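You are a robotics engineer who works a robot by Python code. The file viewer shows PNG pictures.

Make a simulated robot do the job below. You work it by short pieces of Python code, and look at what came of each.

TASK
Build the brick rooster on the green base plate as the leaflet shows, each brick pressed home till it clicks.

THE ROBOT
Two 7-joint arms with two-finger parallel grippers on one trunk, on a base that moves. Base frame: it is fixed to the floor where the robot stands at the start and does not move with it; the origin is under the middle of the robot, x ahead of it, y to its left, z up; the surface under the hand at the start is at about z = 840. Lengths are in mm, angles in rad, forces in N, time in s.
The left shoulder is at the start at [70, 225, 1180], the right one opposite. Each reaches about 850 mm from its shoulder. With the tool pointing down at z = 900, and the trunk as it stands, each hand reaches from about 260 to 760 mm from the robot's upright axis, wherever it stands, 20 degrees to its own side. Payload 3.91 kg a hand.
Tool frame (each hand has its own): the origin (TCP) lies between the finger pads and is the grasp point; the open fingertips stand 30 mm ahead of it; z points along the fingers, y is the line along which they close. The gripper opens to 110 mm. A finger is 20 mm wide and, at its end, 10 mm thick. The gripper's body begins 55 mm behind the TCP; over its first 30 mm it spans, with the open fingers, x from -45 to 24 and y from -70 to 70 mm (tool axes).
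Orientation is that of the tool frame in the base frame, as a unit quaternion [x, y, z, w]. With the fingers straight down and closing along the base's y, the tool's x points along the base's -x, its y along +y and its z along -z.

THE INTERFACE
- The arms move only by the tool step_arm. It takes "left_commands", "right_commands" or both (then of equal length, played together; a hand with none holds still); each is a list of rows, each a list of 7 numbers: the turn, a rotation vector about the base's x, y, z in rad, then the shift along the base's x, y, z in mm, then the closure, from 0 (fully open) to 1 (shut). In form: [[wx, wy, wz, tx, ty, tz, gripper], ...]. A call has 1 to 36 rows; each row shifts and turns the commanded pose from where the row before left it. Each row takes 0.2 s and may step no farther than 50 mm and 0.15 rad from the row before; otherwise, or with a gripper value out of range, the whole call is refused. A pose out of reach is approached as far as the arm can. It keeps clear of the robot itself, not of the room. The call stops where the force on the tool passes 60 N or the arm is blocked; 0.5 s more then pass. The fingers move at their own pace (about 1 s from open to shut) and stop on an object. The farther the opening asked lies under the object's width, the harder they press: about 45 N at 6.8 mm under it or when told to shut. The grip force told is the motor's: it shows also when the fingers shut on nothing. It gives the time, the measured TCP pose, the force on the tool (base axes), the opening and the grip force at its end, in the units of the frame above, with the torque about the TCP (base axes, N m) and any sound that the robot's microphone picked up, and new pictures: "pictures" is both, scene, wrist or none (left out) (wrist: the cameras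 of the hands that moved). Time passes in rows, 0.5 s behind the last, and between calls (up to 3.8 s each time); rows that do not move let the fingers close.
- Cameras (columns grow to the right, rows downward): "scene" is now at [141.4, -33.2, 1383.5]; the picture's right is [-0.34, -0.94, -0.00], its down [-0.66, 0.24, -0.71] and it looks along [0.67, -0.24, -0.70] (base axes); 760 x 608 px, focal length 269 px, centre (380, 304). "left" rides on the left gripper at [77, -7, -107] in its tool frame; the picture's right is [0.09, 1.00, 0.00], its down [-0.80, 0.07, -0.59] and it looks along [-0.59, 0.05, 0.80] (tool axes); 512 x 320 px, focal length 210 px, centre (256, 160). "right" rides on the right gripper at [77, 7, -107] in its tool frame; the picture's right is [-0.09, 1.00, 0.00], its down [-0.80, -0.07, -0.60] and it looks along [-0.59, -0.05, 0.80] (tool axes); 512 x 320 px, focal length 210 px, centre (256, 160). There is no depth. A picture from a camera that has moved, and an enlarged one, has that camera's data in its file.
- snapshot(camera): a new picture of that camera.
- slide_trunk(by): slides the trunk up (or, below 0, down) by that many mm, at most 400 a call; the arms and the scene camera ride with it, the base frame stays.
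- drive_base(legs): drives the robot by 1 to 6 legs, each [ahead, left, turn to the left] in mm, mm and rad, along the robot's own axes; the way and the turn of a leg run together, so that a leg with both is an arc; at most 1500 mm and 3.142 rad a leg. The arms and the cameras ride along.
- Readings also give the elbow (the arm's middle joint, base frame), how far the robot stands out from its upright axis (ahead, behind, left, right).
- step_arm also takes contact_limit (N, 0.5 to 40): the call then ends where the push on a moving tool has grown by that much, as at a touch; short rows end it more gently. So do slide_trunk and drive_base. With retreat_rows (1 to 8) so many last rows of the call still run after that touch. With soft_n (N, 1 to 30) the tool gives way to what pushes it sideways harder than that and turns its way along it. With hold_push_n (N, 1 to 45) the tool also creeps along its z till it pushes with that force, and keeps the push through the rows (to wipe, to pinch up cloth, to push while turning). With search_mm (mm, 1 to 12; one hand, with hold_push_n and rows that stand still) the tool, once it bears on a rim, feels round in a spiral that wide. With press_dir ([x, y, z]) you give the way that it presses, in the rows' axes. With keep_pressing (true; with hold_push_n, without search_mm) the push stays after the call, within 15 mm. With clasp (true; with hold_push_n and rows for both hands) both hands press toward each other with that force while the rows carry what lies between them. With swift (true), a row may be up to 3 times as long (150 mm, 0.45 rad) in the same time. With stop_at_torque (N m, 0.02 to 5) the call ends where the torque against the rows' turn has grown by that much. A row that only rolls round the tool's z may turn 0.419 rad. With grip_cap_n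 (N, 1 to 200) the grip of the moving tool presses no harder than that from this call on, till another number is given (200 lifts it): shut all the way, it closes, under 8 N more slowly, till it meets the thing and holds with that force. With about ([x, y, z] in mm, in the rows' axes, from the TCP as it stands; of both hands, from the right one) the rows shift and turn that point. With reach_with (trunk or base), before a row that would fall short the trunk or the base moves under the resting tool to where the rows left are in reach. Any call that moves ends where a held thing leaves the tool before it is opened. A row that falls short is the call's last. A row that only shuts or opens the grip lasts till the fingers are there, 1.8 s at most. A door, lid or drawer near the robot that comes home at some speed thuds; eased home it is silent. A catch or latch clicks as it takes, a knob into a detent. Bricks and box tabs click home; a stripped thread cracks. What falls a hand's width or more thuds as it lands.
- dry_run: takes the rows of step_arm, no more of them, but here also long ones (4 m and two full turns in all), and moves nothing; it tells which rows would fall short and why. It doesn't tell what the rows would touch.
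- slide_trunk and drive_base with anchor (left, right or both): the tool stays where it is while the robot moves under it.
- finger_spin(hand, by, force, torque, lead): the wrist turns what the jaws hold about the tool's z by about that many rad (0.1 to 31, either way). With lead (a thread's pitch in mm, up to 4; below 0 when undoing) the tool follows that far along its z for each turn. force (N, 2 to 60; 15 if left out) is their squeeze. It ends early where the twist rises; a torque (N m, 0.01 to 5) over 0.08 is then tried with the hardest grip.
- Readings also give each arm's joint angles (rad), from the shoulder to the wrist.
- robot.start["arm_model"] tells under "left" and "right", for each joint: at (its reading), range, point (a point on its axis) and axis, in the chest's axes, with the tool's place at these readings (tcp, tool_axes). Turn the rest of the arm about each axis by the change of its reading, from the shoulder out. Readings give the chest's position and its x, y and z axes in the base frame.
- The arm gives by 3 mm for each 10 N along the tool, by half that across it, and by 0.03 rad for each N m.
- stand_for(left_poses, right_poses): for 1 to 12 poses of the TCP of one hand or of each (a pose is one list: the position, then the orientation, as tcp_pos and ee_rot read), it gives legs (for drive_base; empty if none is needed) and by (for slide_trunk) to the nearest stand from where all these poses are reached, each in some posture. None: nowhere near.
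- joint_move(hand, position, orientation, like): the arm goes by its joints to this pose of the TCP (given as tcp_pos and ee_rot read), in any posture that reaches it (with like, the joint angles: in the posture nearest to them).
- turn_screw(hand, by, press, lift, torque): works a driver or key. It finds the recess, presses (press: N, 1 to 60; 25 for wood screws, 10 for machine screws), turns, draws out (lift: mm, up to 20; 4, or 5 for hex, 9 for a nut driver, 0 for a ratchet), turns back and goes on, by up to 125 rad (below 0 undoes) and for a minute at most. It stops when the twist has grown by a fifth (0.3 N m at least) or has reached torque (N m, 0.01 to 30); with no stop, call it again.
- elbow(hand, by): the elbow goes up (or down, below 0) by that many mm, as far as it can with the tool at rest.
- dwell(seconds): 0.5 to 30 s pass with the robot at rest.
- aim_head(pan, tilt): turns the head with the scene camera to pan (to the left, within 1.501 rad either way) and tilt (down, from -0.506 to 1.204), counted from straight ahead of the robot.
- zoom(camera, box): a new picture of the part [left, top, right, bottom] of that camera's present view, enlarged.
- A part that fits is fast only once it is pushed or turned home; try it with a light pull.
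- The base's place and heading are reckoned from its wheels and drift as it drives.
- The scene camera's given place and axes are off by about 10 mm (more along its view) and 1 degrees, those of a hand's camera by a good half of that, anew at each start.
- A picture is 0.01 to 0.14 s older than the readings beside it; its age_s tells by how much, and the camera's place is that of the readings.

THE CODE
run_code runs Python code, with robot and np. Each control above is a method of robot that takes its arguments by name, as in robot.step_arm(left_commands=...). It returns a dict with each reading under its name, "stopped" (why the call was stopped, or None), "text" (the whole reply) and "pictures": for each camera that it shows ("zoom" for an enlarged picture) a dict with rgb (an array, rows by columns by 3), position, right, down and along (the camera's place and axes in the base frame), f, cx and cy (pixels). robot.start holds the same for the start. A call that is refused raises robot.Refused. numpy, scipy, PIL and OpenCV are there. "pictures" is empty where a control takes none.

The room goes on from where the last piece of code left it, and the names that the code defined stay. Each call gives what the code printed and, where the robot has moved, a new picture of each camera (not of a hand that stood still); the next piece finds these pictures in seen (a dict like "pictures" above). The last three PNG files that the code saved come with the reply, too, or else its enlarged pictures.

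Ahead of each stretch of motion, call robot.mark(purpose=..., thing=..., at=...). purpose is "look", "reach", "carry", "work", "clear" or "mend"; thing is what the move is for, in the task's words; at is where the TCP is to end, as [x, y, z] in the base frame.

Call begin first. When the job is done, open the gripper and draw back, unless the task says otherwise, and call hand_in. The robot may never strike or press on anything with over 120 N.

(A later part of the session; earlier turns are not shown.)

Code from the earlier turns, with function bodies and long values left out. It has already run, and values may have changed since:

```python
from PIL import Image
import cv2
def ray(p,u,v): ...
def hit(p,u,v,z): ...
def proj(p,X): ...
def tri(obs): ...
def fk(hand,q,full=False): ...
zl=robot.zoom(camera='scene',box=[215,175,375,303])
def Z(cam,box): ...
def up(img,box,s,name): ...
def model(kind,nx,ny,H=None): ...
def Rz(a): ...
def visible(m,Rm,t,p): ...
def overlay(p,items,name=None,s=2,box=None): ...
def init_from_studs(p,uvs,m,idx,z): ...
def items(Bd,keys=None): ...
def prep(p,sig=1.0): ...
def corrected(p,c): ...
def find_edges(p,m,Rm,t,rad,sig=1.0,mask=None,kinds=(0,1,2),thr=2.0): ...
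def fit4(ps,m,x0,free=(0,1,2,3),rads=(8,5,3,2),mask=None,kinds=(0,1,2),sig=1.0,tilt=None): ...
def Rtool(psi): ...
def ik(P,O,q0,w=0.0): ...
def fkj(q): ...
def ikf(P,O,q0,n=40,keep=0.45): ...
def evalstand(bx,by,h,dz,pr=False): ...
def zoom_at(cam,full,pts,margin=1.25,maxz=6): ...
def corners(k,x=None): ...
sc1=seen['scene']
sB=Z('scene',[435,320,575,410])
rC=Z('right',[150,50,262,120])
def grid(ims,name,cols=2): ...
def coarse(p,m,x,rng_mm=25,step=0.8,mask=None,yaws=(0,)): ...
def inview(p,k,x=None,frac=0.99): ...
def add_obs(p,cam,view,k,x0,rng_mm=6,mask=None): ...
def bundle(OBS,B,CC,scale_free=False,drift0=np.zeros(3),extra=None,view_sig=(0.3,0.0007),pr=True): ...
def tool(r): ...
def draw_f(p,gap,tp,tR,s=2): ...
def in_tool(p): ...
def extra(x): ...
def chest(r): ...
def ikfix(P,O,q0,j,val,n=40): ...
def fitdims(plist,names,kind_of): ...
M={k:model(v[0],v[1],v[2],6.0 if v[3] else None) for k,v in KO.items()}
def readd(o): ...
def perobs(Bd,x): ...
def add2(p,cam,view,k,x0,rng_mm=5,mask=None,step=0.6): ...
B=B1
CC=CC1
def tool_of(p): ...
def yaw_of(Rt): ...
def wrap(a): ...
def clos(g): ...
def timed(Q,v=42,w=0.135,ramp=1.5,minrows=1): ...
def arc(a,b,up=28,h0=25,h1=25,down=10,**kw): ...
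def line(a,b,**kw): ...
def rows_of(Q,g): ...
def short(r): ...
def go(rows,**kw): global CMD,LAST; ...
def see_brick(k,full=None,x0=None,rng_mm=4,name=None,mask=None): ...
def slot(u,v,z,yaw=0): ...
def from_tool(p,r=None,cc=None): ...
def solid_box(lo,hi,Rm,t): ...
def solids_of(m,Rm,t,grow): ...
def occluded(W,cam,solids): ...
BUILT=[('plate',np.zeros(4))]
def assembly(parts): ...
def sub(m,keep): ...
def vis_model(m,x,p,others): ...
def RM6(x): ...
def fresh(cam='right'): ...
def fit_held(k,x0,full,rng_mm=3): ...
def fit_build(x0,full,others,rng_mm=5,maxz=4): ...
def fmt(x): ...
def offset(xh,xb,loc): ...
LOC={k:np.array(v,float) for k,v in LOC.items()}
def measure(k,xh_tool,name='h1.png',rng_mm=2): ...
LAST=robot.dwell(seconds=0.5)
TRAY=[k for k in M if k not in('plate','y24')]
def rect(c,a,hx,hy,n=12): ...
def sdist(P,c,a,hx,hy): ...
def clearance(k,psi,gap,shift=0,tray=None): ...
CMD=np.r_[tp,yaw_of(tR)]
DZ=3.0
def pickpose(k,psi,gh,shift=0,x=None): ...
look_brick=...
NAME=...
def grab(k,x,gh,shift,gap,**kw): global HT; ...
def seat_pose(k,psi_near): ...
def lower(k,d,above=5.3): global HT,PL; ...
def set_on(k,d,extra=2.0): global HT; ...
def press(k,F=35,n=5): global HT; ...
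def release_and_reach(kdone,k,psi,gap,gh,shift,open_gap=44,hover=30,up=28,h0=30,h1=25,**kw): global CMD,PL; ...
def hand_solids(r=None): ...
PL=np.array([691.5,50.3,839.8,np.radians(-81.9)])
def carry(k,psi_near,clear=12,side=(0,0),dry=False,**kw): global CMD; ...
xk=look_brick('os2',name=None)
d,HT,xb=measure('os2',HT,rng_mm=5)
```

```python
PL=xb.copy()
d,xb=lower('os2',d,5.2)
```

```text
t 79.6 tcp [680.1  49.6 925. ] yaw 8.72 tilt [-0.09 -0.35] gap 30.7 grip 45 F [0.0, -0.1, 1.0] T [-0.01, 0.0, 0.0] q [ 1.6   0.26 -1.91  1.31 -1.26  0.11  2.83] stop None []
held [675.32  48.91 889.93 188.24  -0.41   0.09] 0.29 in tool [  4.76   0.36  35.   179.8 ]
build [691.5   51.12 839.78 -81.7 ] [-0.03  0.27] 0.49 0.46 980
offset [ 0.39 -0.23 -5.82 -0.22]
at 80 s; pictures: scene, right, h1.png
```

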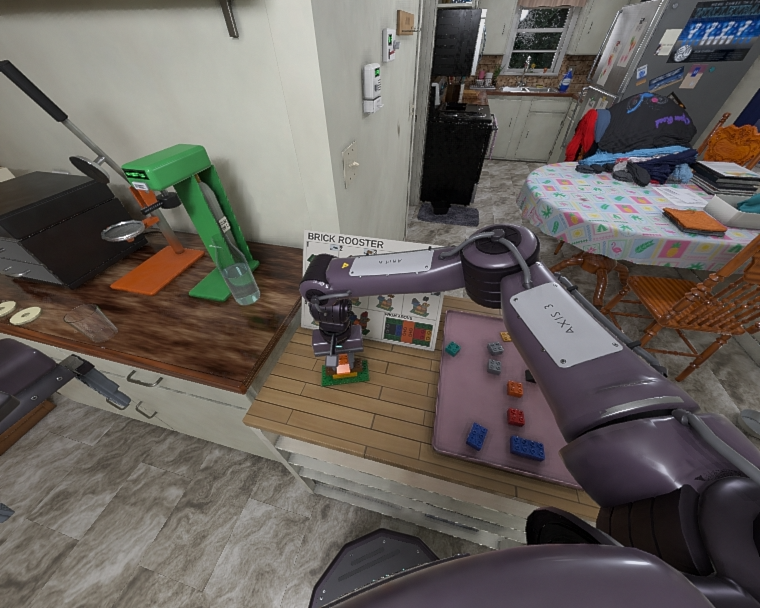

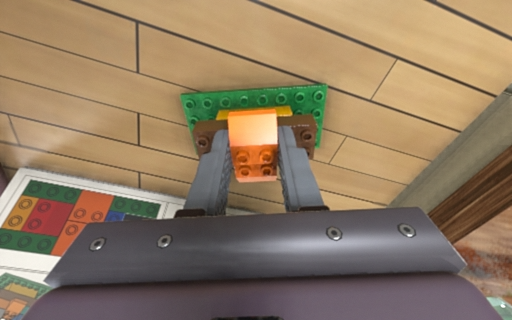

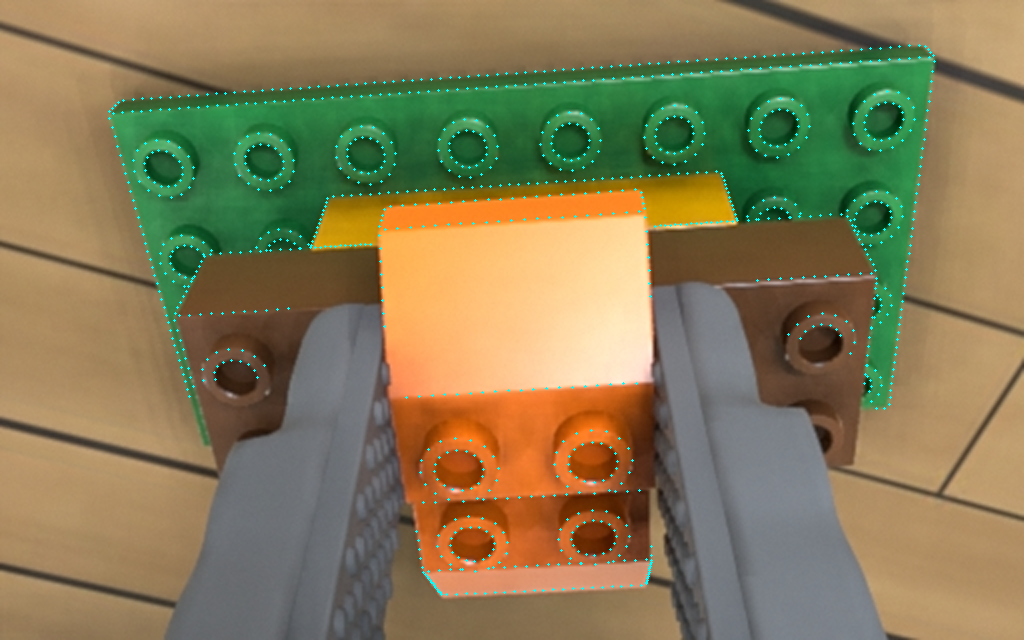

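```python
def seat(k,d,F,extra=1.2,tol=0.8):
    d,xb=set_on(k,d,extra)
    if d[2]>-3.3 and np.hypot(d[0],d[1])<tol: return press(k,F,4)
    return d,xb,False
d,xb,ck=seat('os2',np.array([0.4,-0.2,-5.6,np.radians(-0.1)]),22)
```

```text
t 81.1 tcp [680.6  49.5 919.3] yaw 8.26 tilt [0. 0.] gap 30.7 grip 45 F [-0.8, -1.2, 4.6] T [0.0, -0.01, 0.02] q [ 1.59  0.25 -1.91  1.29 -1.25  0.1   2.83] stop None []
held [676.01  49.08 884.01 187.76  -0.08   0.02] 0.3 in tool [  4.61   0.26  35.27 179.56]
build [691.2   51.33 839.13 -82.29] [0.24 0.31] 0.51 0.46 916
offset [-0.65  0.07 -0.5  -0.11]
t 82.1 tcp [682.1  50.3 920.5] yaw 8.38 tilt [0.23 0.02] gap 30.7 grip 45 F [-3.2, -3.2, 23.6] T [-0.11, 0.09, -0.03] q [ 1.58  0.25 -1.91  1.28 -1.25  0.1   2.83] stop None ['heard: click']
held [677.59  49.78 885.08 187.57  -0.37   0.2 ] 0.34 in tool [  4.68   0.25  35.3  179.45]
build [692.83  52.03 841.48 -81.74] [-0.01  0.25] 0.49 0.46 935
offset [-0.58 -0.11  0.7   0.43]
at 82 s; pictures: scene, right, h1.png
```

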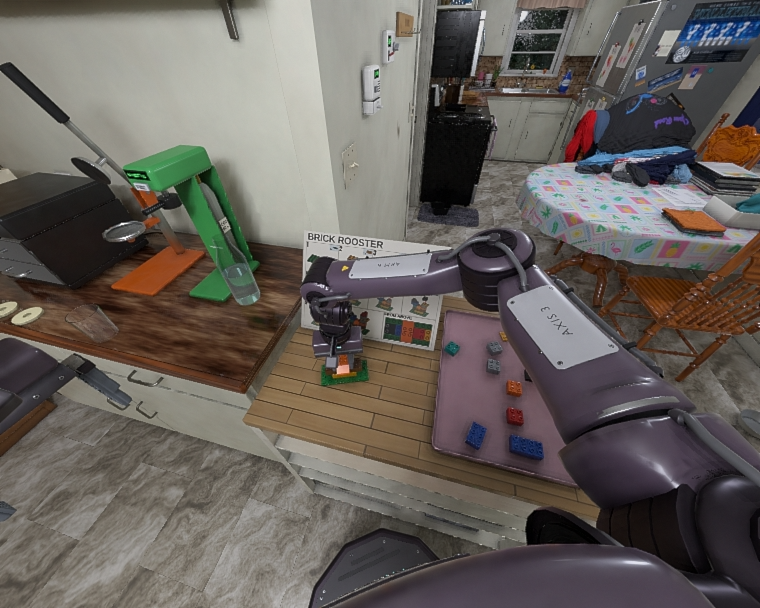

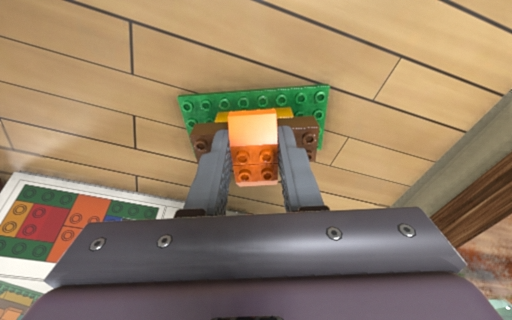

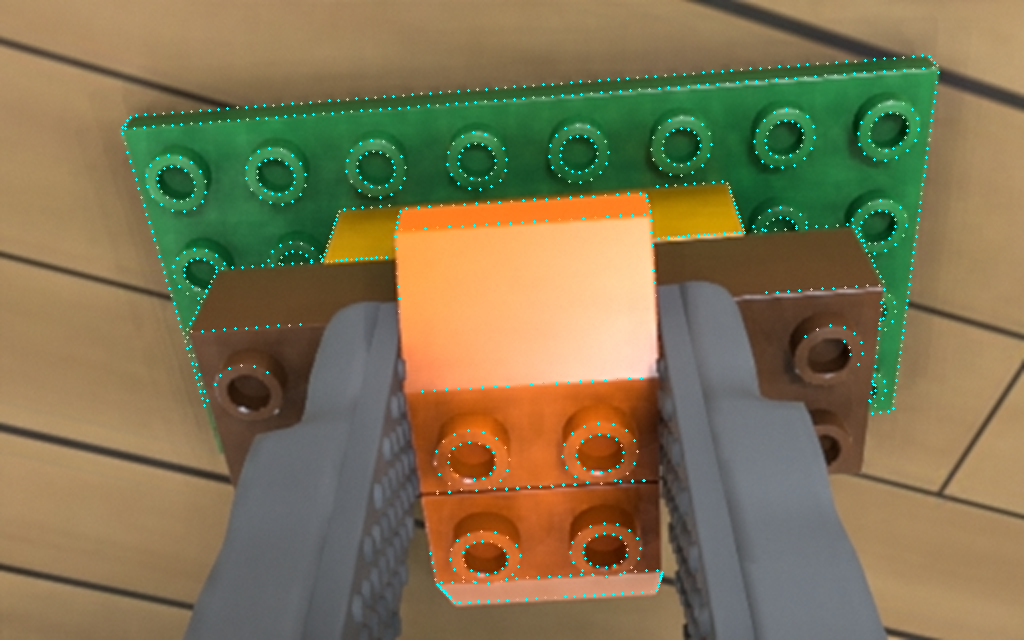

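```python
c0=corrected(zl['pictures']['zoom'],CC['scene']);c1=corrected(sc1,CC['scene'])
s0=dict(c0);s0.update(f=268.8,cx=380.,cy=304.)
LF=[]
for n,a,b in [('TL',(208,191),(304,230)),('TR',(359.3,183.3),(451,245)),('BR',(367,285.5),(436,350)),('BL',(229.7,297.3),(301,326))]:
    X,e=tri([(s0,*a),(c1,*b)]);print(n,X,np.round(e,1));LF.append(X)
LF=np.array(LF)
sc=fresh('scene');p=Z('scene',[415,315,485,371]);Image.fromarray(p['rgb']).save('h3.png')
rC_=corrected(rC,CC['right']);sB_=corrected(sB,CC['scene'])
print(hit(rC_,488,262,852),hit(rC_,470,300,852))
```

```text
TL [ 971.45  166.01 1119.11] [0.9 0.7]
TR [ 926.26 -236.69 1100.28] [1.  1.2]
BR [ 769.16 -205.39  842.73] [0.8 0.9]
BL [853.82 208.27 848.24] [0.3 0.2]
[ 756.23 -223.45  852.  ] [ 780.88 -227.07  852.  ]
at 82 s; pictures: h3.png
```

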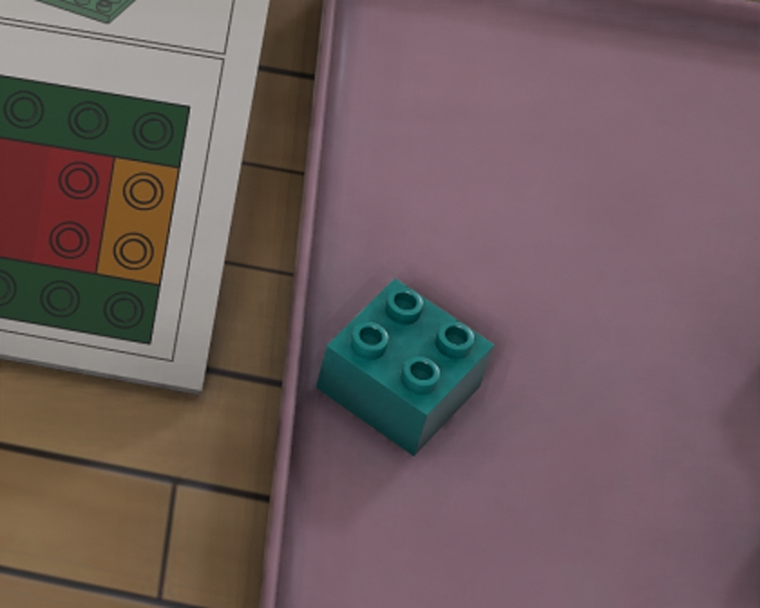

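```python
def boxpts(lo,hi,n=4):
    g=np.stack(np.meshgrid(*[np.linspace(a,b,n) for a,b in zip(lo,hi)]),-1).reshape(-1,3);return g
def hand_pts(gap,held=None):
    P=[boxpts([-45,-74,-85],[26,74,-55],6),boxpts([-50,-75,-130],[35,75,-85]),boxpts([55,-18,-135],[102,32,-85]),boxpts([-55,-55,-240],[55,55,-130])]
    for s in(-1,1): P+=[boxpts([-10,s*gap/2,5],[10,s*(gap/2+10),30]),boxpts([-13,s*gap/2,-55],[13,s*(gap/2+18),8])]
    if held: m=M[held];P.append(boxpts([-m['a'],-m['b'],-m['H']],[m['a'],m['b'],0],5)@Rz(-HT[3]).T+HT[:3])
    return np.vstack(P)
_e1=LF[3]-LF[2];_W=np.linalg.norm(_e1);_e1=_e1/_W;_e2=(LF[0]+LF[1]-LF[2]-LF[3])/2;_e2-=_e1*(_e2@_e1);_Hh=np.linalg.norm(_e2);_e2/=_Hh;_e3=np.cross(_e1,_e2)
def boxd(P,c,Rm,h):
    L=np.abs((P-c)@Rm)-h;return (np.linalg.norm(np.maximum(L,0),axis=1)+np.minimum(L.max(1),0)).min()
def check(Q,gap,held=None,skip=()):
    Qd=np.vstack([np.linspace(Q[i],Q[i+1],4,endpoint=False) for i in range(len(Q)-1)]+[Q[-1:]]);H=hand_pts(gap,held);out={}
    for j,q in enumerate(Qd):
        P=H@Rtool(q[3]).T+q[:3];dd={'leaflet':boxd(P,LF[2]+_e1*_W/2+_e2*_Hh/2,np.c_[_e1,_e2,_e3],[_W/2,_Hh/2,4])}
        for k,l in BUILT:
            if k not in skip: m=M[k];dd['B_'+k]=boxd(P,PL[:3]+Rz(PL[3])@(l[:3]+[0,0,(m['H']+4.4)/2]),Rz(PL[3]+l[3]),[m['a'],m['b'],(m['H']+4.4)/2])
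        for k in TRAY:
            if k not in skip: m=M[k];dd[k]=boxd(P,B[k][:3]+[0,0,DZ+(m['H']+4.4)/2],Rz(B[k][3]),[m['a'],m['b'],(m['H']+4.4)/2])
        for k,v in dd.items():
            if k not in out or v<out[k][0]: out[k]=(round(float(v),1),round(j/4,1))
    print('clear',sorted([(v,k) for k,v in out.items()])[:6],'leaflet',out['leaflet'],'zmax',Q[:,2].max().round())
def plan_reach(k,psi,gh,shift,hover=30,up=28,h0=30,h1=25):
    tp,tR=tool(LAST);st=np.r_[tp,CMD[3]];pk=pickpose(k,np.radians(psi),gh,shift);return np.vstack([arc(st,pk+[0,0,hover,0],up=up,h0=h0,down=3,h1=h1,ramp=2.2),pk])
BUILT.append(('os2',LOC['os2']));PL=np.array([691.8,51,839.9,np.radians(-81.85)])
check(plan_reach('teal',46,36,0,hover=32),44,skip=('os2','teal'))
```

```text
clear [((1.8, 0.0), 'B_brown'), ((5.4, 1.2), 'B_os1'), ((9.5, 8.2), 'leaflet'), ((21.0, 0.0), 'B_y24'), ((40.2, 0.0), 'B_plate'), ((67.4, 12.0), 'g2')] leaflet (9.5, 8.2) zmax 960.0
at 82 s; pictures: none, as the robot has not moved
```

```python
BOW=np.zeros(4)
def arc(a,b,up=28,h0=25,h1=25,down=10,**kw):
    a=np.array(a,float);b=np.array(b,float);ez=np.array([0,0,1,0.])
    p0=a+up*ez;p3=b+down*ez;t=np.linspace(0,1,200)[:,None]
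    C=(1-t)**3*p0+3*(1-t)**2*t*(p0+h0*ez)+3*(1-t)*t*t*(p3+h1*ez)+t**3*p3
    s=3*t*t-2*t**3;C=C+BOW*4*s*(1-s)
    return timed(np.vstack([np.linspace(a,p0,10)[:-1],C,np.linspace(p3,b,10)[1:]])+np.arange(218)[:,None]*1e-9*ez,**kw)
BOW=np.array([-38,-8,0,0.])
check(plan_reach('teal',46,36,0,hover=32),44,skip=('os2','teal'))
xk=release_and_reach('os2','teal',46,43,36,0,hover=32,open_gap=43)
```

```text
clear [((1.8, 0.0), 'B_brown'), ((5.2, 1.2), 'B_os1'), ((16.7, 12.0), 'leaflet'), ((21.0, 0.0), 'B_y24'), ((40.2, 0.0), 'B_plate'), ((67.4, 12.0), 'g2')] leaflet (16.7, 12.0) zmax 960.0
11 [682.1   50.3  920.5    8.38] -> [ 768.65 -254.22  913.24   45.91] every row is in reach
t 83.4 tcp [682.1  50.1 920.4] yaw 8.49 tilt [ 0.01 -0.11] gap 42.7 grip 0 F [-0.3, 0.5, 1.4] T [0.06, -0.01, 0.03] q [ 1.58  0.26 -1.9   1.29 -1.25  0.09  2.83] stop None []
t 86.7 tcp [ 766.4 -254.8  909.5] yaw 45.65 tilt [0. 0.] gap 42.3 grip 0 F [0.5, -0.4, -0.4] T [0.0, 0.01, 0.02] q [ 1.72  0.96 -2.14  1.45 -1.14  0.14  1.62] stop None []
teal [ 767.11 -254.3   843.68  -44.42] vs map [-1.55 -0.08 -1.55 -0.33] 0.37 255
at 87 s; pictures: scene, right, h1.png
```

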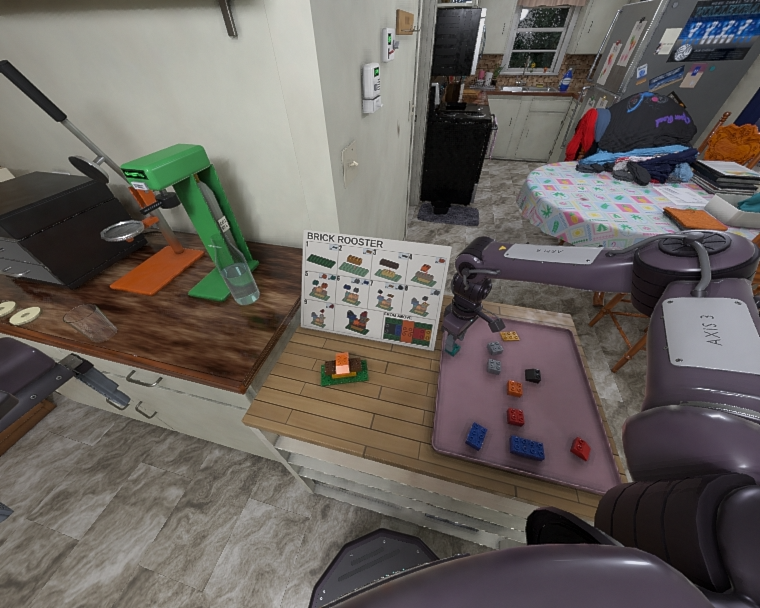

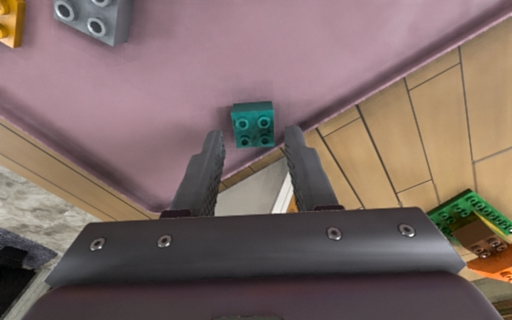

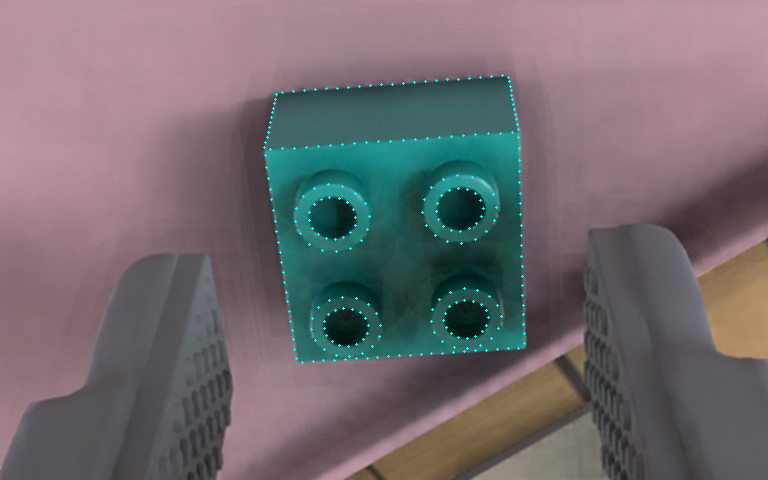

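```python
ps_=corrected(p,CC['scene'])
B['teal'][3]=np.radians(-134.3)
xk=look_brick('teal',name=None)
full=fresh();pr_=from_tool(Z('right',[240,60,460,198]));Image.fromarray(cv2.resize(pr_['rgb'],None,fx=2,fy=2,interpolation=cv2.INTER_CUBIC)).save('h3.png')
def plane(p,a,b):
    o,d1=ray(p,*a);_,d2=ray(p,*b);n=np.cross(d1,d2);return n/np.linalg.norm(n),o
n2,o2=plane(ps_,(326,20),(270,590))
tp,tR=tool(LAST);cf=from_tool(full)
for uv in [(310,121),(400,72),(480,24),(240,171)]:
    o,dd=ray(cf,*uv);X=o+dd*((o2-o)@n2)/(dd@n2);print(X,'rel teal along rim normal',(X-xk[:3])[:2]@[0.232,0.973],'height over tray',X[2]-xk[2])
```

```text
teal [ 767.11 -254.29  843.67 -134.41] vs map [-1.54 -0.08 -1.56 -0.11] 0.39 254
[ 735.55 -217.78  845.58] rel teal along rim normal 28.207453031398114 height over tray 1.9096769357761332
[ 666.29 -201.39  850.78] rel teal along rim normal 28.088026090844444 height over tray 7.1077772235368
[ 617.58 -190.28  850.  ] rel teal along rim normal 27.593913303298375 height over tray 6.333180232710902
[ 810.58 -233.89  857.22] rel teal along rim normal 29.935451495243882 height over tray 13.546007245735495
at 87 s; pictures: h3.png
```

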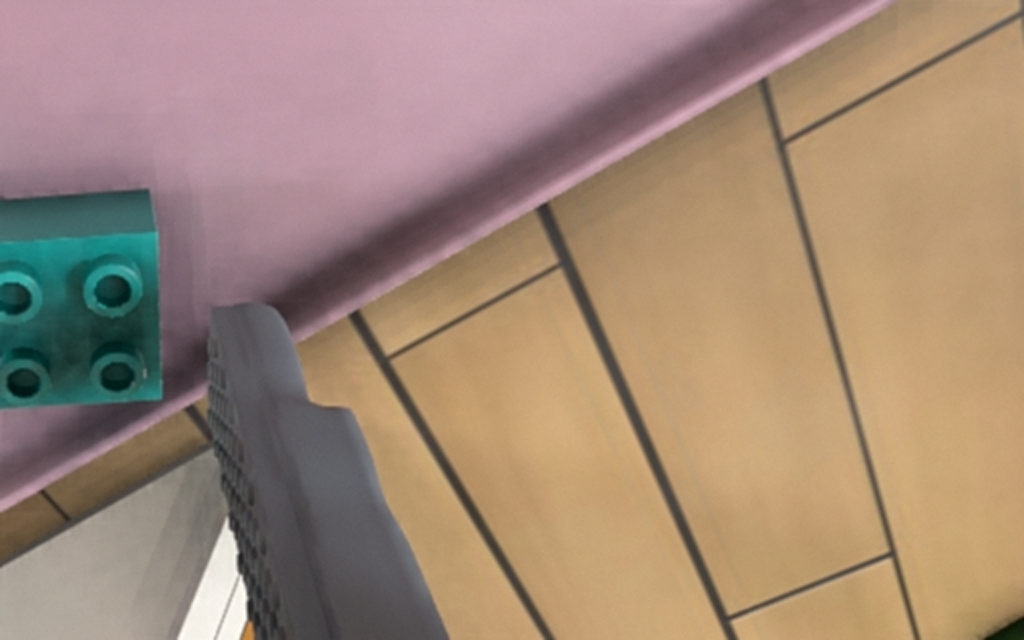

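```python
grab('teal',xk,35.5,2.2,40)
BOW=np.array([-38,-8,0,0.])
kw=dict(side=(-3.5,0),up=30,h0=40,h1=25,down=22,ramp=2.4)
Q=carry('teal',98,dry=True,**kw);check(Q,31,'teal')
```

```text
move [ -0.61  -1.27 -30.33   0.32]
t 88.4 tcp [ 766.2 -257.   879.6] yaw 46.26 tilt [0.11 0.04] gap 30.6 grip 45 F [0.3, 0.4, -0.3] T [0.03, -0.01, -0.01] q [ 1.65  0.94 -2.14  1.4  -1.07  0.12  1.6 ] stop None []
held [ 768.25 -254.86  844.58 -134.38    0.23   -0.85] 0.36 in tool [ -2.44   0.23  34.78 179.46]
13 [ 768.04 -255.49  882.91   46.23] -> [687.36  83.76 931.08  98.69] every row is in reach
clear [((2.1, 11.8), 'B_os1'), ((2.2, 11.8), 'B_os2'), ((7.6, 13.0), 'B_brown'), ((13.3, 3.2), 'leaflet'), ((26.8, 13.0), 'B_y24'), ((46.0, 13.0), 'B_plate')] leaflet (13.3, 3.2) zmax 963.0
at 88 s; pictures: scene, right, h2.png
```

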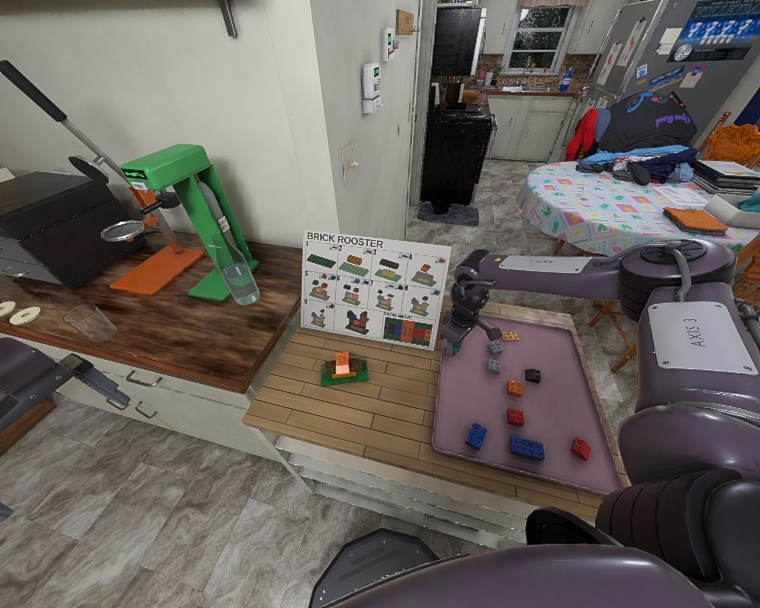

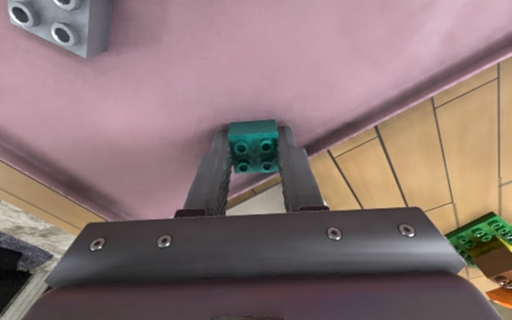

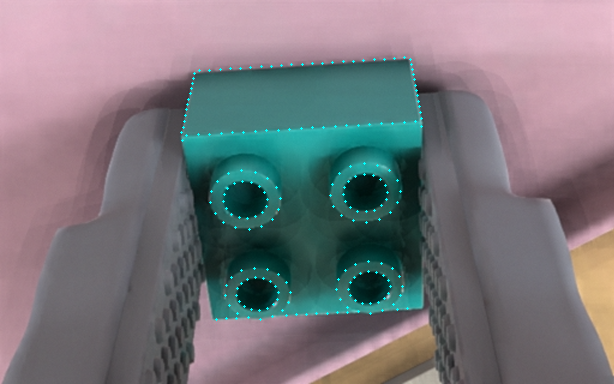

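```python
def rebase(f=0.7):
    global CMD
    CMD[:3]+=f*(tool(LAST)[0]-CMD[:3])
rebase()
kw=dict(side=(-4.2,0),up=30,h0=40,h1=22,down=32,ramp=2.8)
Q=carry('teal',98,dry=True,**kw);check(Q,31,'teal')
_=carry('teal',98,**kw)
```

```text
14 [ 766.75 -256.55  880.59   46.23] -> [687.26  84.45 931.08  98.69] every row is in reach
clear [((4.4, 14.0), 'B_os1'), ((4.4, 14.0), 'B_os2'), ((7.6, 14.0), 'B_brown'), ((14.2, 3.5), 'leaflet'), ((26.8, 14.0), 'B_y24'), ((46.0, 14.0), 'B_plate')] leaflet (14.2, 3.5) zmax 970.0
14 [ 766.75 -256.55  880.59   46.23] -> [687.26  84.45 931.08  98.69] every row is in reach
t 92.4 tcp [689.2  84.8 932.1] yaw 98.60 tilt [ 0.1  -0.24] gap 30.6 grip 45 F [-0.5, 0.4, -0.4] T [0.01, -0.02, -0.01] q [ 1.69  0.1  -2.07  1.19 -1.16  0.28  1.32] stop None []
at 92 s; pictures: scene, right
```

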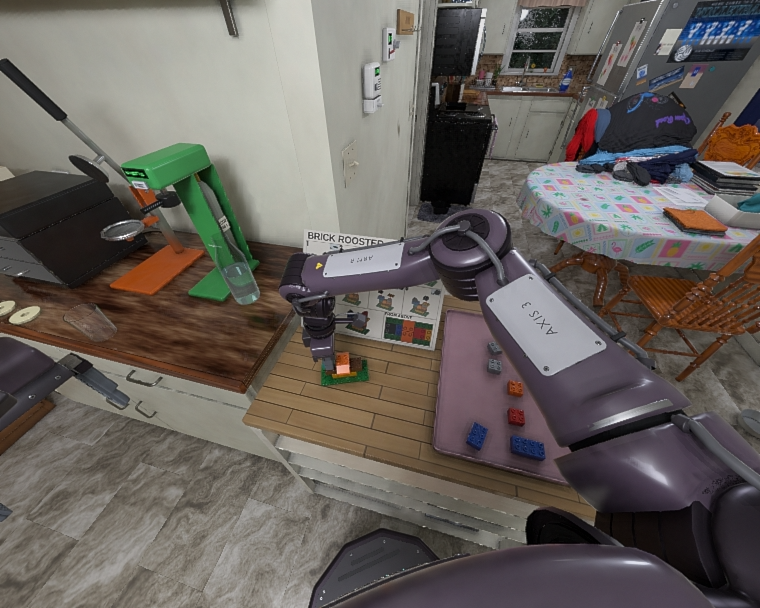

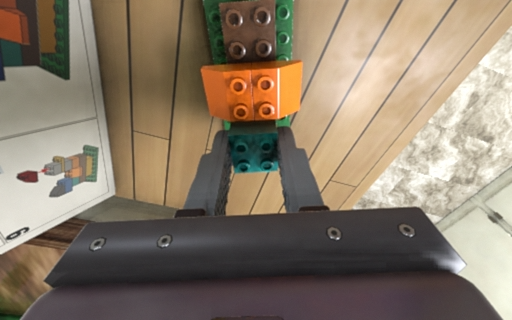

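```python
d,HT,xb=measure('teal',HT,rng_mm=5)
```

```text
held [688.43  86.9  897.36 278.35  -0.45   0.38] 0.3 in tool [ -2.49   0.3   34.78 179.58]
build [692.23  51.58 841.81 -82.11] [-0.31 -0.06] 0.48 0.44 815
offset [ -0.76  -3.8  -11.1   -0.29]
at 92 s; pictures: h1.png
```

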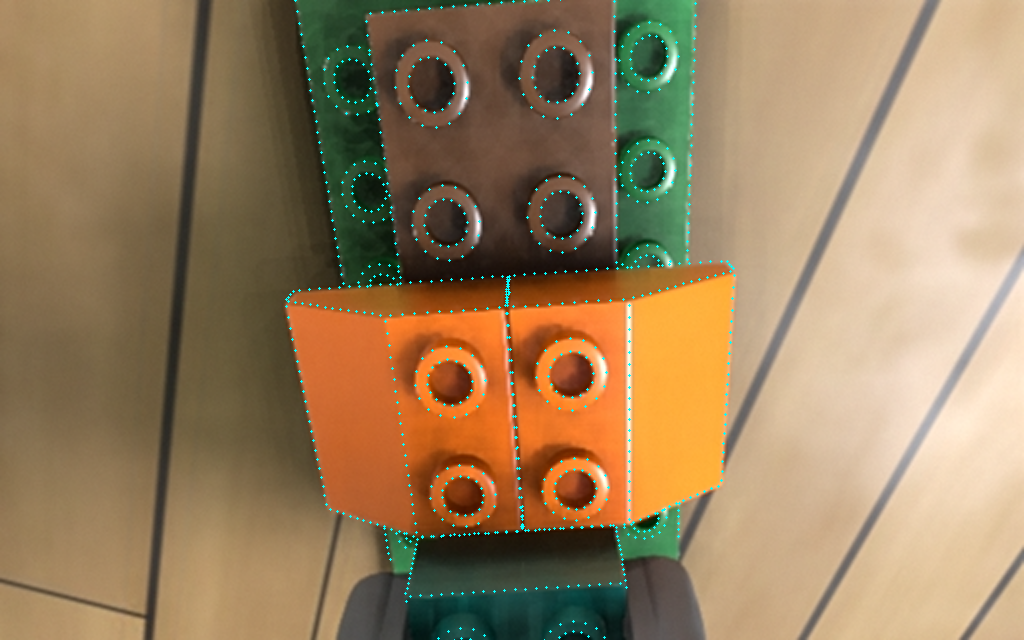

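```python
PL=xb.copy()
def build_solids(grow=0.3):
    return sum([solids_of(M[k],Rz(PL[3]+l[3]),PL[:3]+Rz(PL[3])@l[:3],grow) for k,l in BUILT],[])
def fit_held(k,x0,full,rng_mm=2):
    p=zoom_at('right',from_tool(full),corners(k,x0),1.3);pc=from_tool(p)
    oc=hand_solids()+(build_solids(-0.8) if np.linalg.norm(x0[:2]-PL[:2])<120 else [])
    m=vis_model(M[k],x0,pc,oc);x=coarse(pc,m,x0.copy(),rng_mm,0.3);x,e,n=fit4([pc],m,x,rads=(6,4))
    m=vis_model(M[k],x,pc,oc);x,e,n=fit4([pc],m,x,rads=(3,2));x6,e6,n=fit4([pc],m,np.r_[x,0,0],free=range(6),rads=(3,2))
    return x,x6,e,e6,pc,m
d,xb=lower('teal',d+[-0.05,0.4,0,0],5.2)
```

```text
t 93.2 tcp [687.8  80.9 925.3] yaw 98.19 tilt [-0.06 -0.25] gap 30.6 grip 45 F [0.8, 0.2, 0.0] T [-0.01, 0.01, -0.04] q [ 1.68  0.11 -2.07  1.2  -1.15  0.27  1.33] stop None []
held [687.04  82.92 890.68 277.88  -0.45   0.3 ] 0.28 in tool [ -2.56   0.24  34.84 179.56]
build [692.24  51.16 840.94 -81.97] [-0.22  0.01] 0.47 0.46 828
offset [ 0.62 -0.4  -5.11  0.29]
at 93 s; pictures: scene, right, h1.png
```

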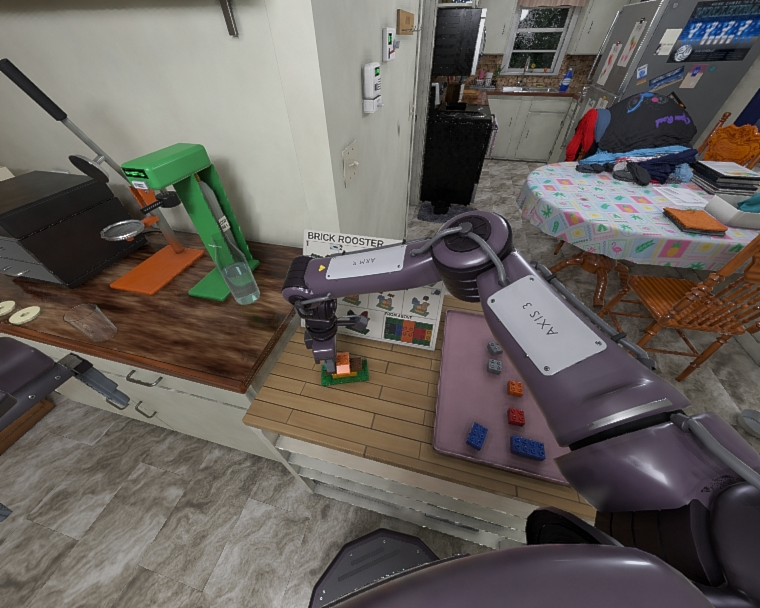

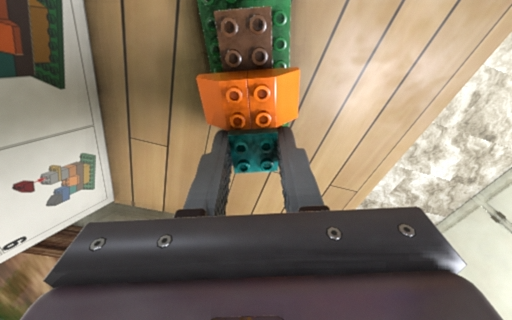

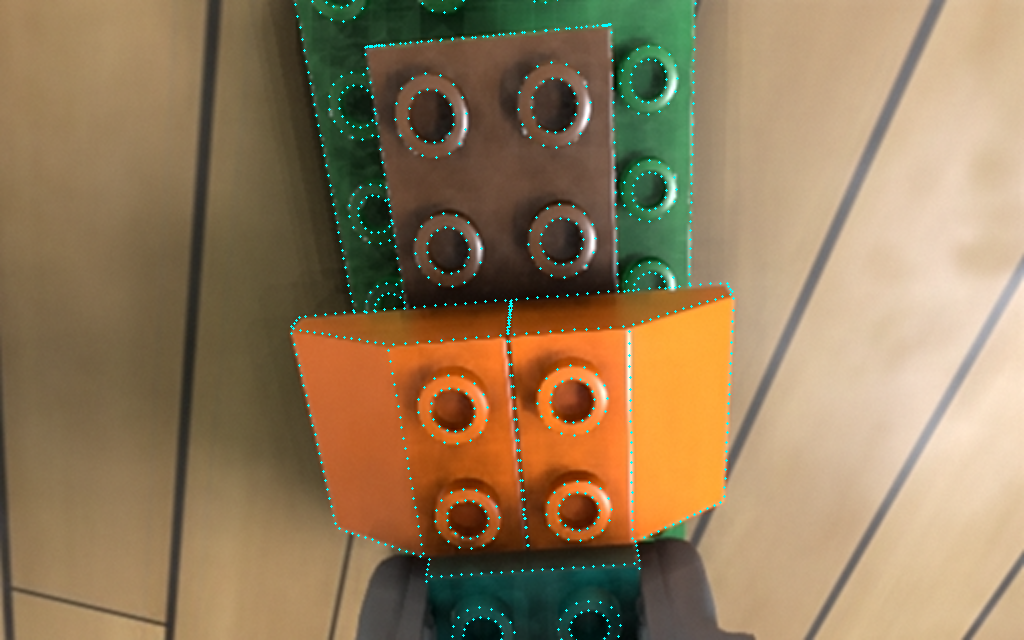

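```python
d,xb,ck=seat('teal',np.array([0.35,-0.3,-5.2,np.radians(0.15)]),26)
```

```text
t 94.5 tcp [687.   80.8 920.6] yaw 98.19 tilt [ 0.01 -0.16] gap 30.6 grip 45 F [0.3, -1.4, 5.9] T [-0.07, 0.0, 0.03] q [ 1.67  0.11 -2.07  1.19 -1.15  0.26  1.32] stop None []
held [686.36  82.82 886.03 277.81  -0.42   0.03] 0.28 in tool [ -2.58   0.27  34.92 179.58]
build [690.98  50.76 839.52 -82.13] [-0.17 -0.01] 0.47 0.45 850
offset [ 0.23 -0.76 -1.75  0.1 ]
t 95.5 tcp [685.9  80.4 918.3] yaw 98.19 tilt [ 0.01 -0.16] gap 30.6 grip 45 F [-2.3, -2.1, 26.1] T [-0.23, 0.18, -0.01] q [ 1.66  0.1  -2.07  1.16 -1.15  0.27  1.31] stop None ['heard: click']
held [685.24  82.08 884.18 277.93  -0.39   0.19] 0.27 in tool [ -2.22   0.28  34.44 179.7 ]
build [689.85  50.36 840.24 -82.05] [-0.18 -0.04] 0.5 0.48 839
offset [ 0.12 -0.4   0.8   0.06]
at 96 s; pictures: scene, right, h1.png
```

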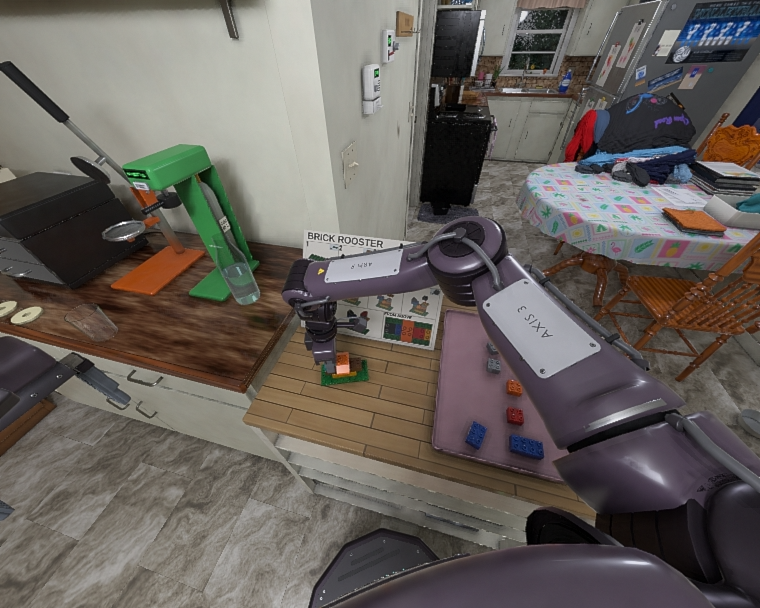

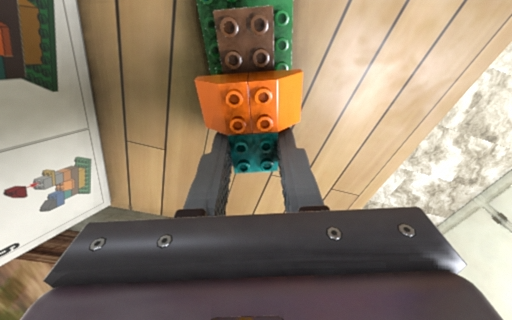

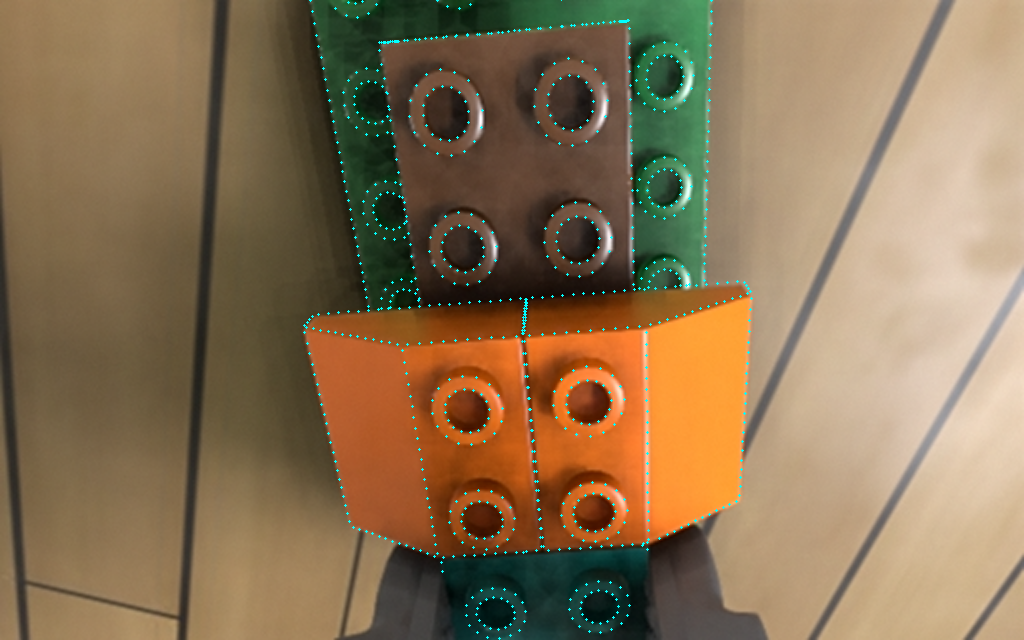

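```python
PL=np.array([691.4,50.9,840.2,np.radians(-82.0)]);BOW=np.zeros(4)
B['o22'][3]=np.radians(-105.5);BUILT.append(('teal',LOC['teal']))
check(plan_reach('o22',74.5,34.5,0.5,up=30),48,skip=('teal','o22'))
xk=release_and_reach('teal','o22',74.5,48,34.5,0.5,up=30,open_gap=44)
```

```text
clear [((2.2, 0.0), 'B_os2'), ((2.5, 0.0), 'B_os1'), ((6.7, 0.0), 'B_brown'), ((18.0, 16.0), 'r22'), ((19.7, 0.0), 'B_y24'), ((19.7, 16.0), 'black')] leaflet (95.8, 9.2) zmax 959.0
15 [685.9   80.4  918.3   98.19] -> [ 644.15 -392.05  909.74   74.5 ] every row is in reach
t 96.6 tcp [687.4  81.4 917.3] yaw 98.44 tilt [-0.06 -0.25] gap 44.8 grip 0 F [-0.8, 0.2, -0.5] T [-0.01, -0.03, 0.0] q [ 1.66  0.1  -2.07  1.18 -1.15  0.26  1.32] stop None []
t 100.8 tcp [ 646.  -389.5  909.1] yaw 74.89 tilt [-0.23  0.11] gap 47.7 grip 0 F [-0.1, -0.3, 0.8] T [0.0, 0.0, -0.01] q [ 1.88  1.59 -2.21  1.85 -1.25 -0.09  0.86] stop None []
o22 [ 644.66 -390.62  844.64 -105.36] vs map [ 0.37  0.95 -0.6   0.14] 0.38 253
at 101 s; pictures: scene, right, h1.png
```

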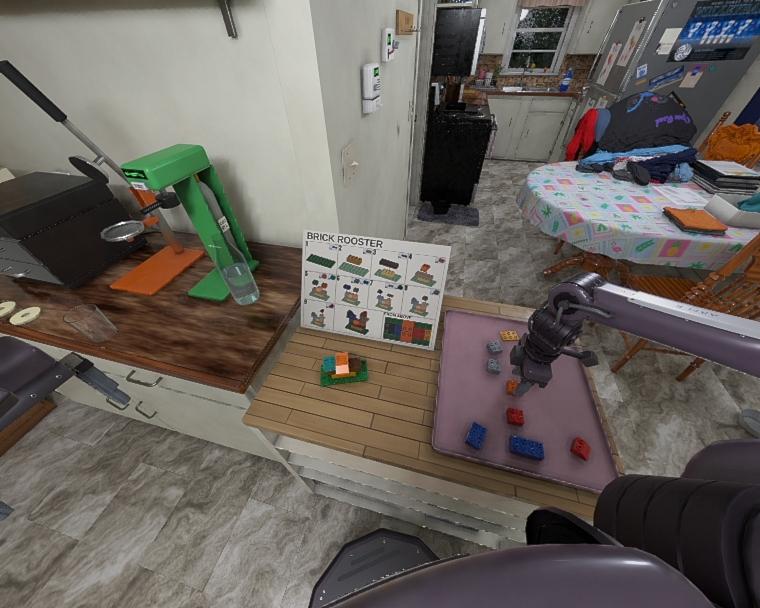

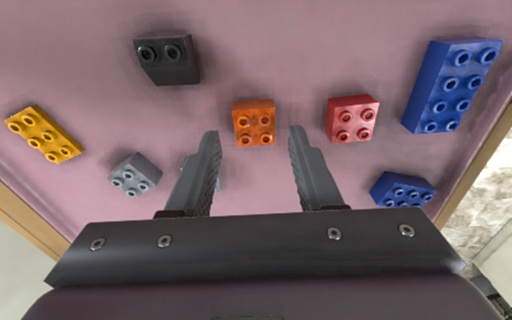

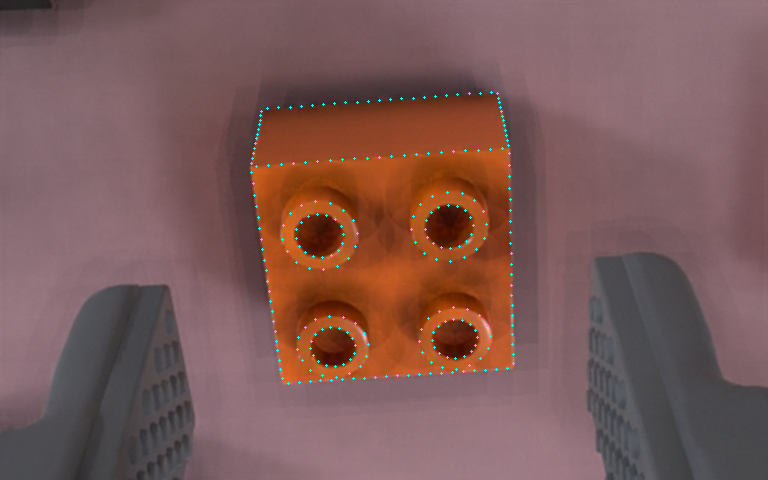

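```python
xk=look_brick('o22',name=None)
grab('o22',xk,34.5,0.5,46)
if 28<LAST['right_finger_gap']<33:
    rebase(0.5)
    kw=dict(side=(4.2,0),up=30,h0=35,h1=20,down=20,ramp=2.8)
    Q=carry('o22',98,dry=True,**kw);check(Q,31,'o22')
    _=carry('o22',98,**kw)
```

```text
o22 [ 644.66 -390.61  844.63 -105.33] vs map [ 0.37  0.96 -0.61  0.17] 0.39 253
move [ -1.19  -1.67 -29.97   0.16]
t 102.7 tcp [ 644.  -392.7  878.9] yaw 74.89 tilt [-0.14  0.18] gap 30.6 grip 44 F [1.5, 0.3, 0.8] T [0.0, -0.03, 0.02] q [ 1.8   1.55 -2.25  1.81 -1.13 -0.09  0.85] stop None []
held [ 644.07 -390.91  844.78 -105.44    0.78    0.06] 0.39 in tool [ -1.35   0.2   34.12 179.53]
14 [ 643.48 -393.21  879.33   74.66] -> [696.84  13.74 930.72  98.47] every row is in reach
clear [((4.4, 14.0), 'B_os1'), ((4.4, 14.0), 'B_os2'), ((7.6, 14.0), 'B_brown'), ((19.3, 0.0), 'black'), ((24.3, 0.0), 'g1'), ((26.2, 0.0), 'r22')] leaflet (93.8, 5.8) zmax 958.0
14 [ 643.48 -393.21  879.33   74.66] -> [696.84  13.74 930.72  98.47] every row is in reach
t 106.6 tcp [696.1  14.  929.4] yaw 98.60 tilt [-0.15 -0.17] gap 30.6 grip 44 F [0.9, 0.4, -0.9] T [0.01, 0.01, -0.01] q [ 1.67  0.35 -1.98  1.38 -1.22  0.16  1.24] stop None []
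at 107 s; pictures: scene, right, h2.png
```

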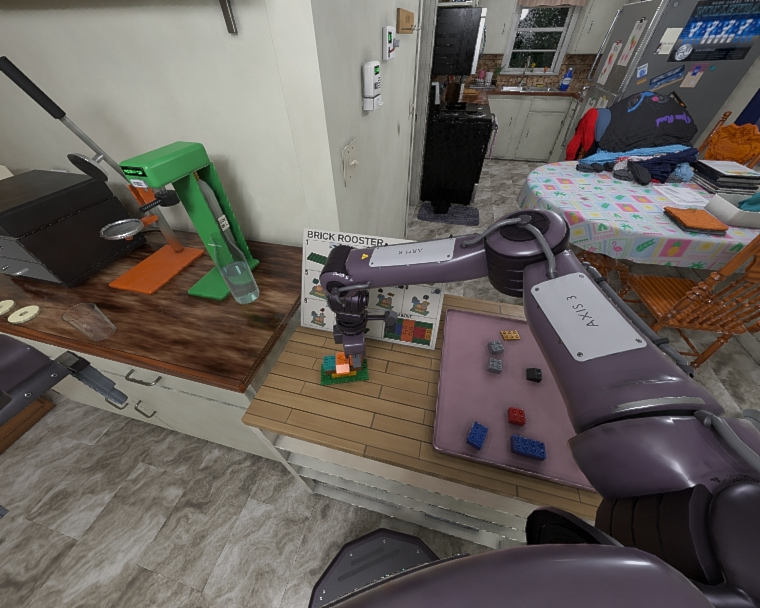

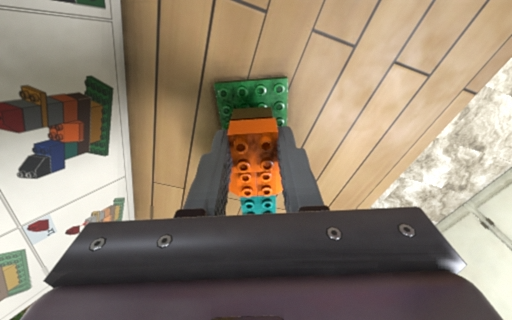

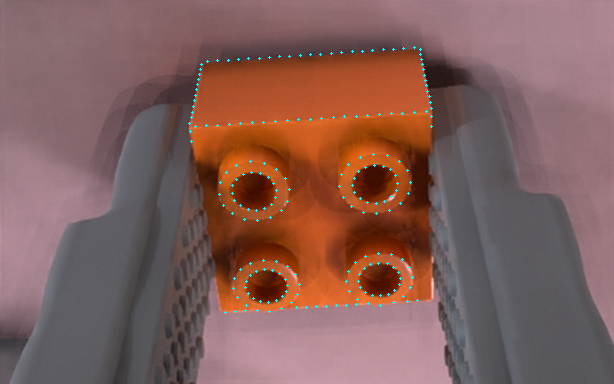

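```python
d,HT,xb=measure('o22',HT,rng_mm=5)
```

```text
held [695.51  15.16 895.6  278.3    0.23   0.25] 0.25 in tool [ -1.32   0.23  33.88 179.61]
build [691.54  50.39 840.03 -81.78] [-0.64 -0.03] 0.46 0.45 644
offset [  0.52   3.55 -11.09   0.  ]
at 107 s; pictures: h1.png
```

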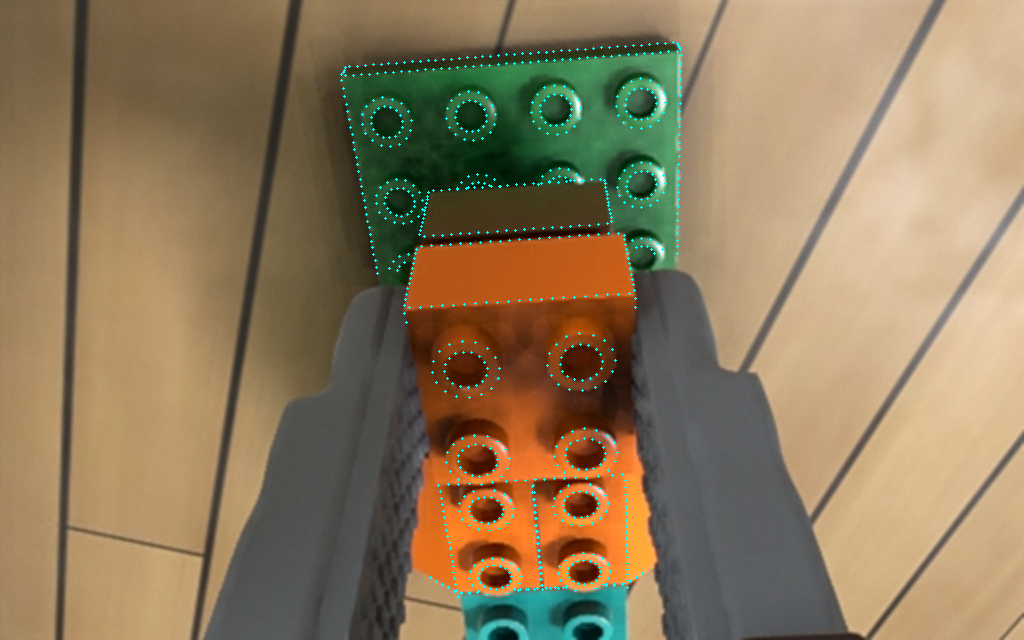

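```python
PL=xb.copy()
d,xb=lower('o22',d+[0,0.1,0,0],5.2)
```

```text
t 107.3 tcp [697.5  17.6 924.3] yaw 98.60 tilt [-0.15 -0.17] gap 30.6 grip 45 F [0.2, 0.6, -1.2] T [-0.03, -0.01, 0.02] q [ 1.66  0.33 -1.98  1.36 -1.21  0.16  1.24] stop None []
held [696.94  18.73 890.51 278.23   0.14   0.18] 0.26 in tool [ -1.29   0.22  33.85 179.57]
build [691.79  50.17 840.   -81.7 ] [-0.66 -0.24] 0.46 0.46 605
offset [-0.58 -0.24 -6.04  0.13]
at 107 s; pictures: scene, right, h1.png
```

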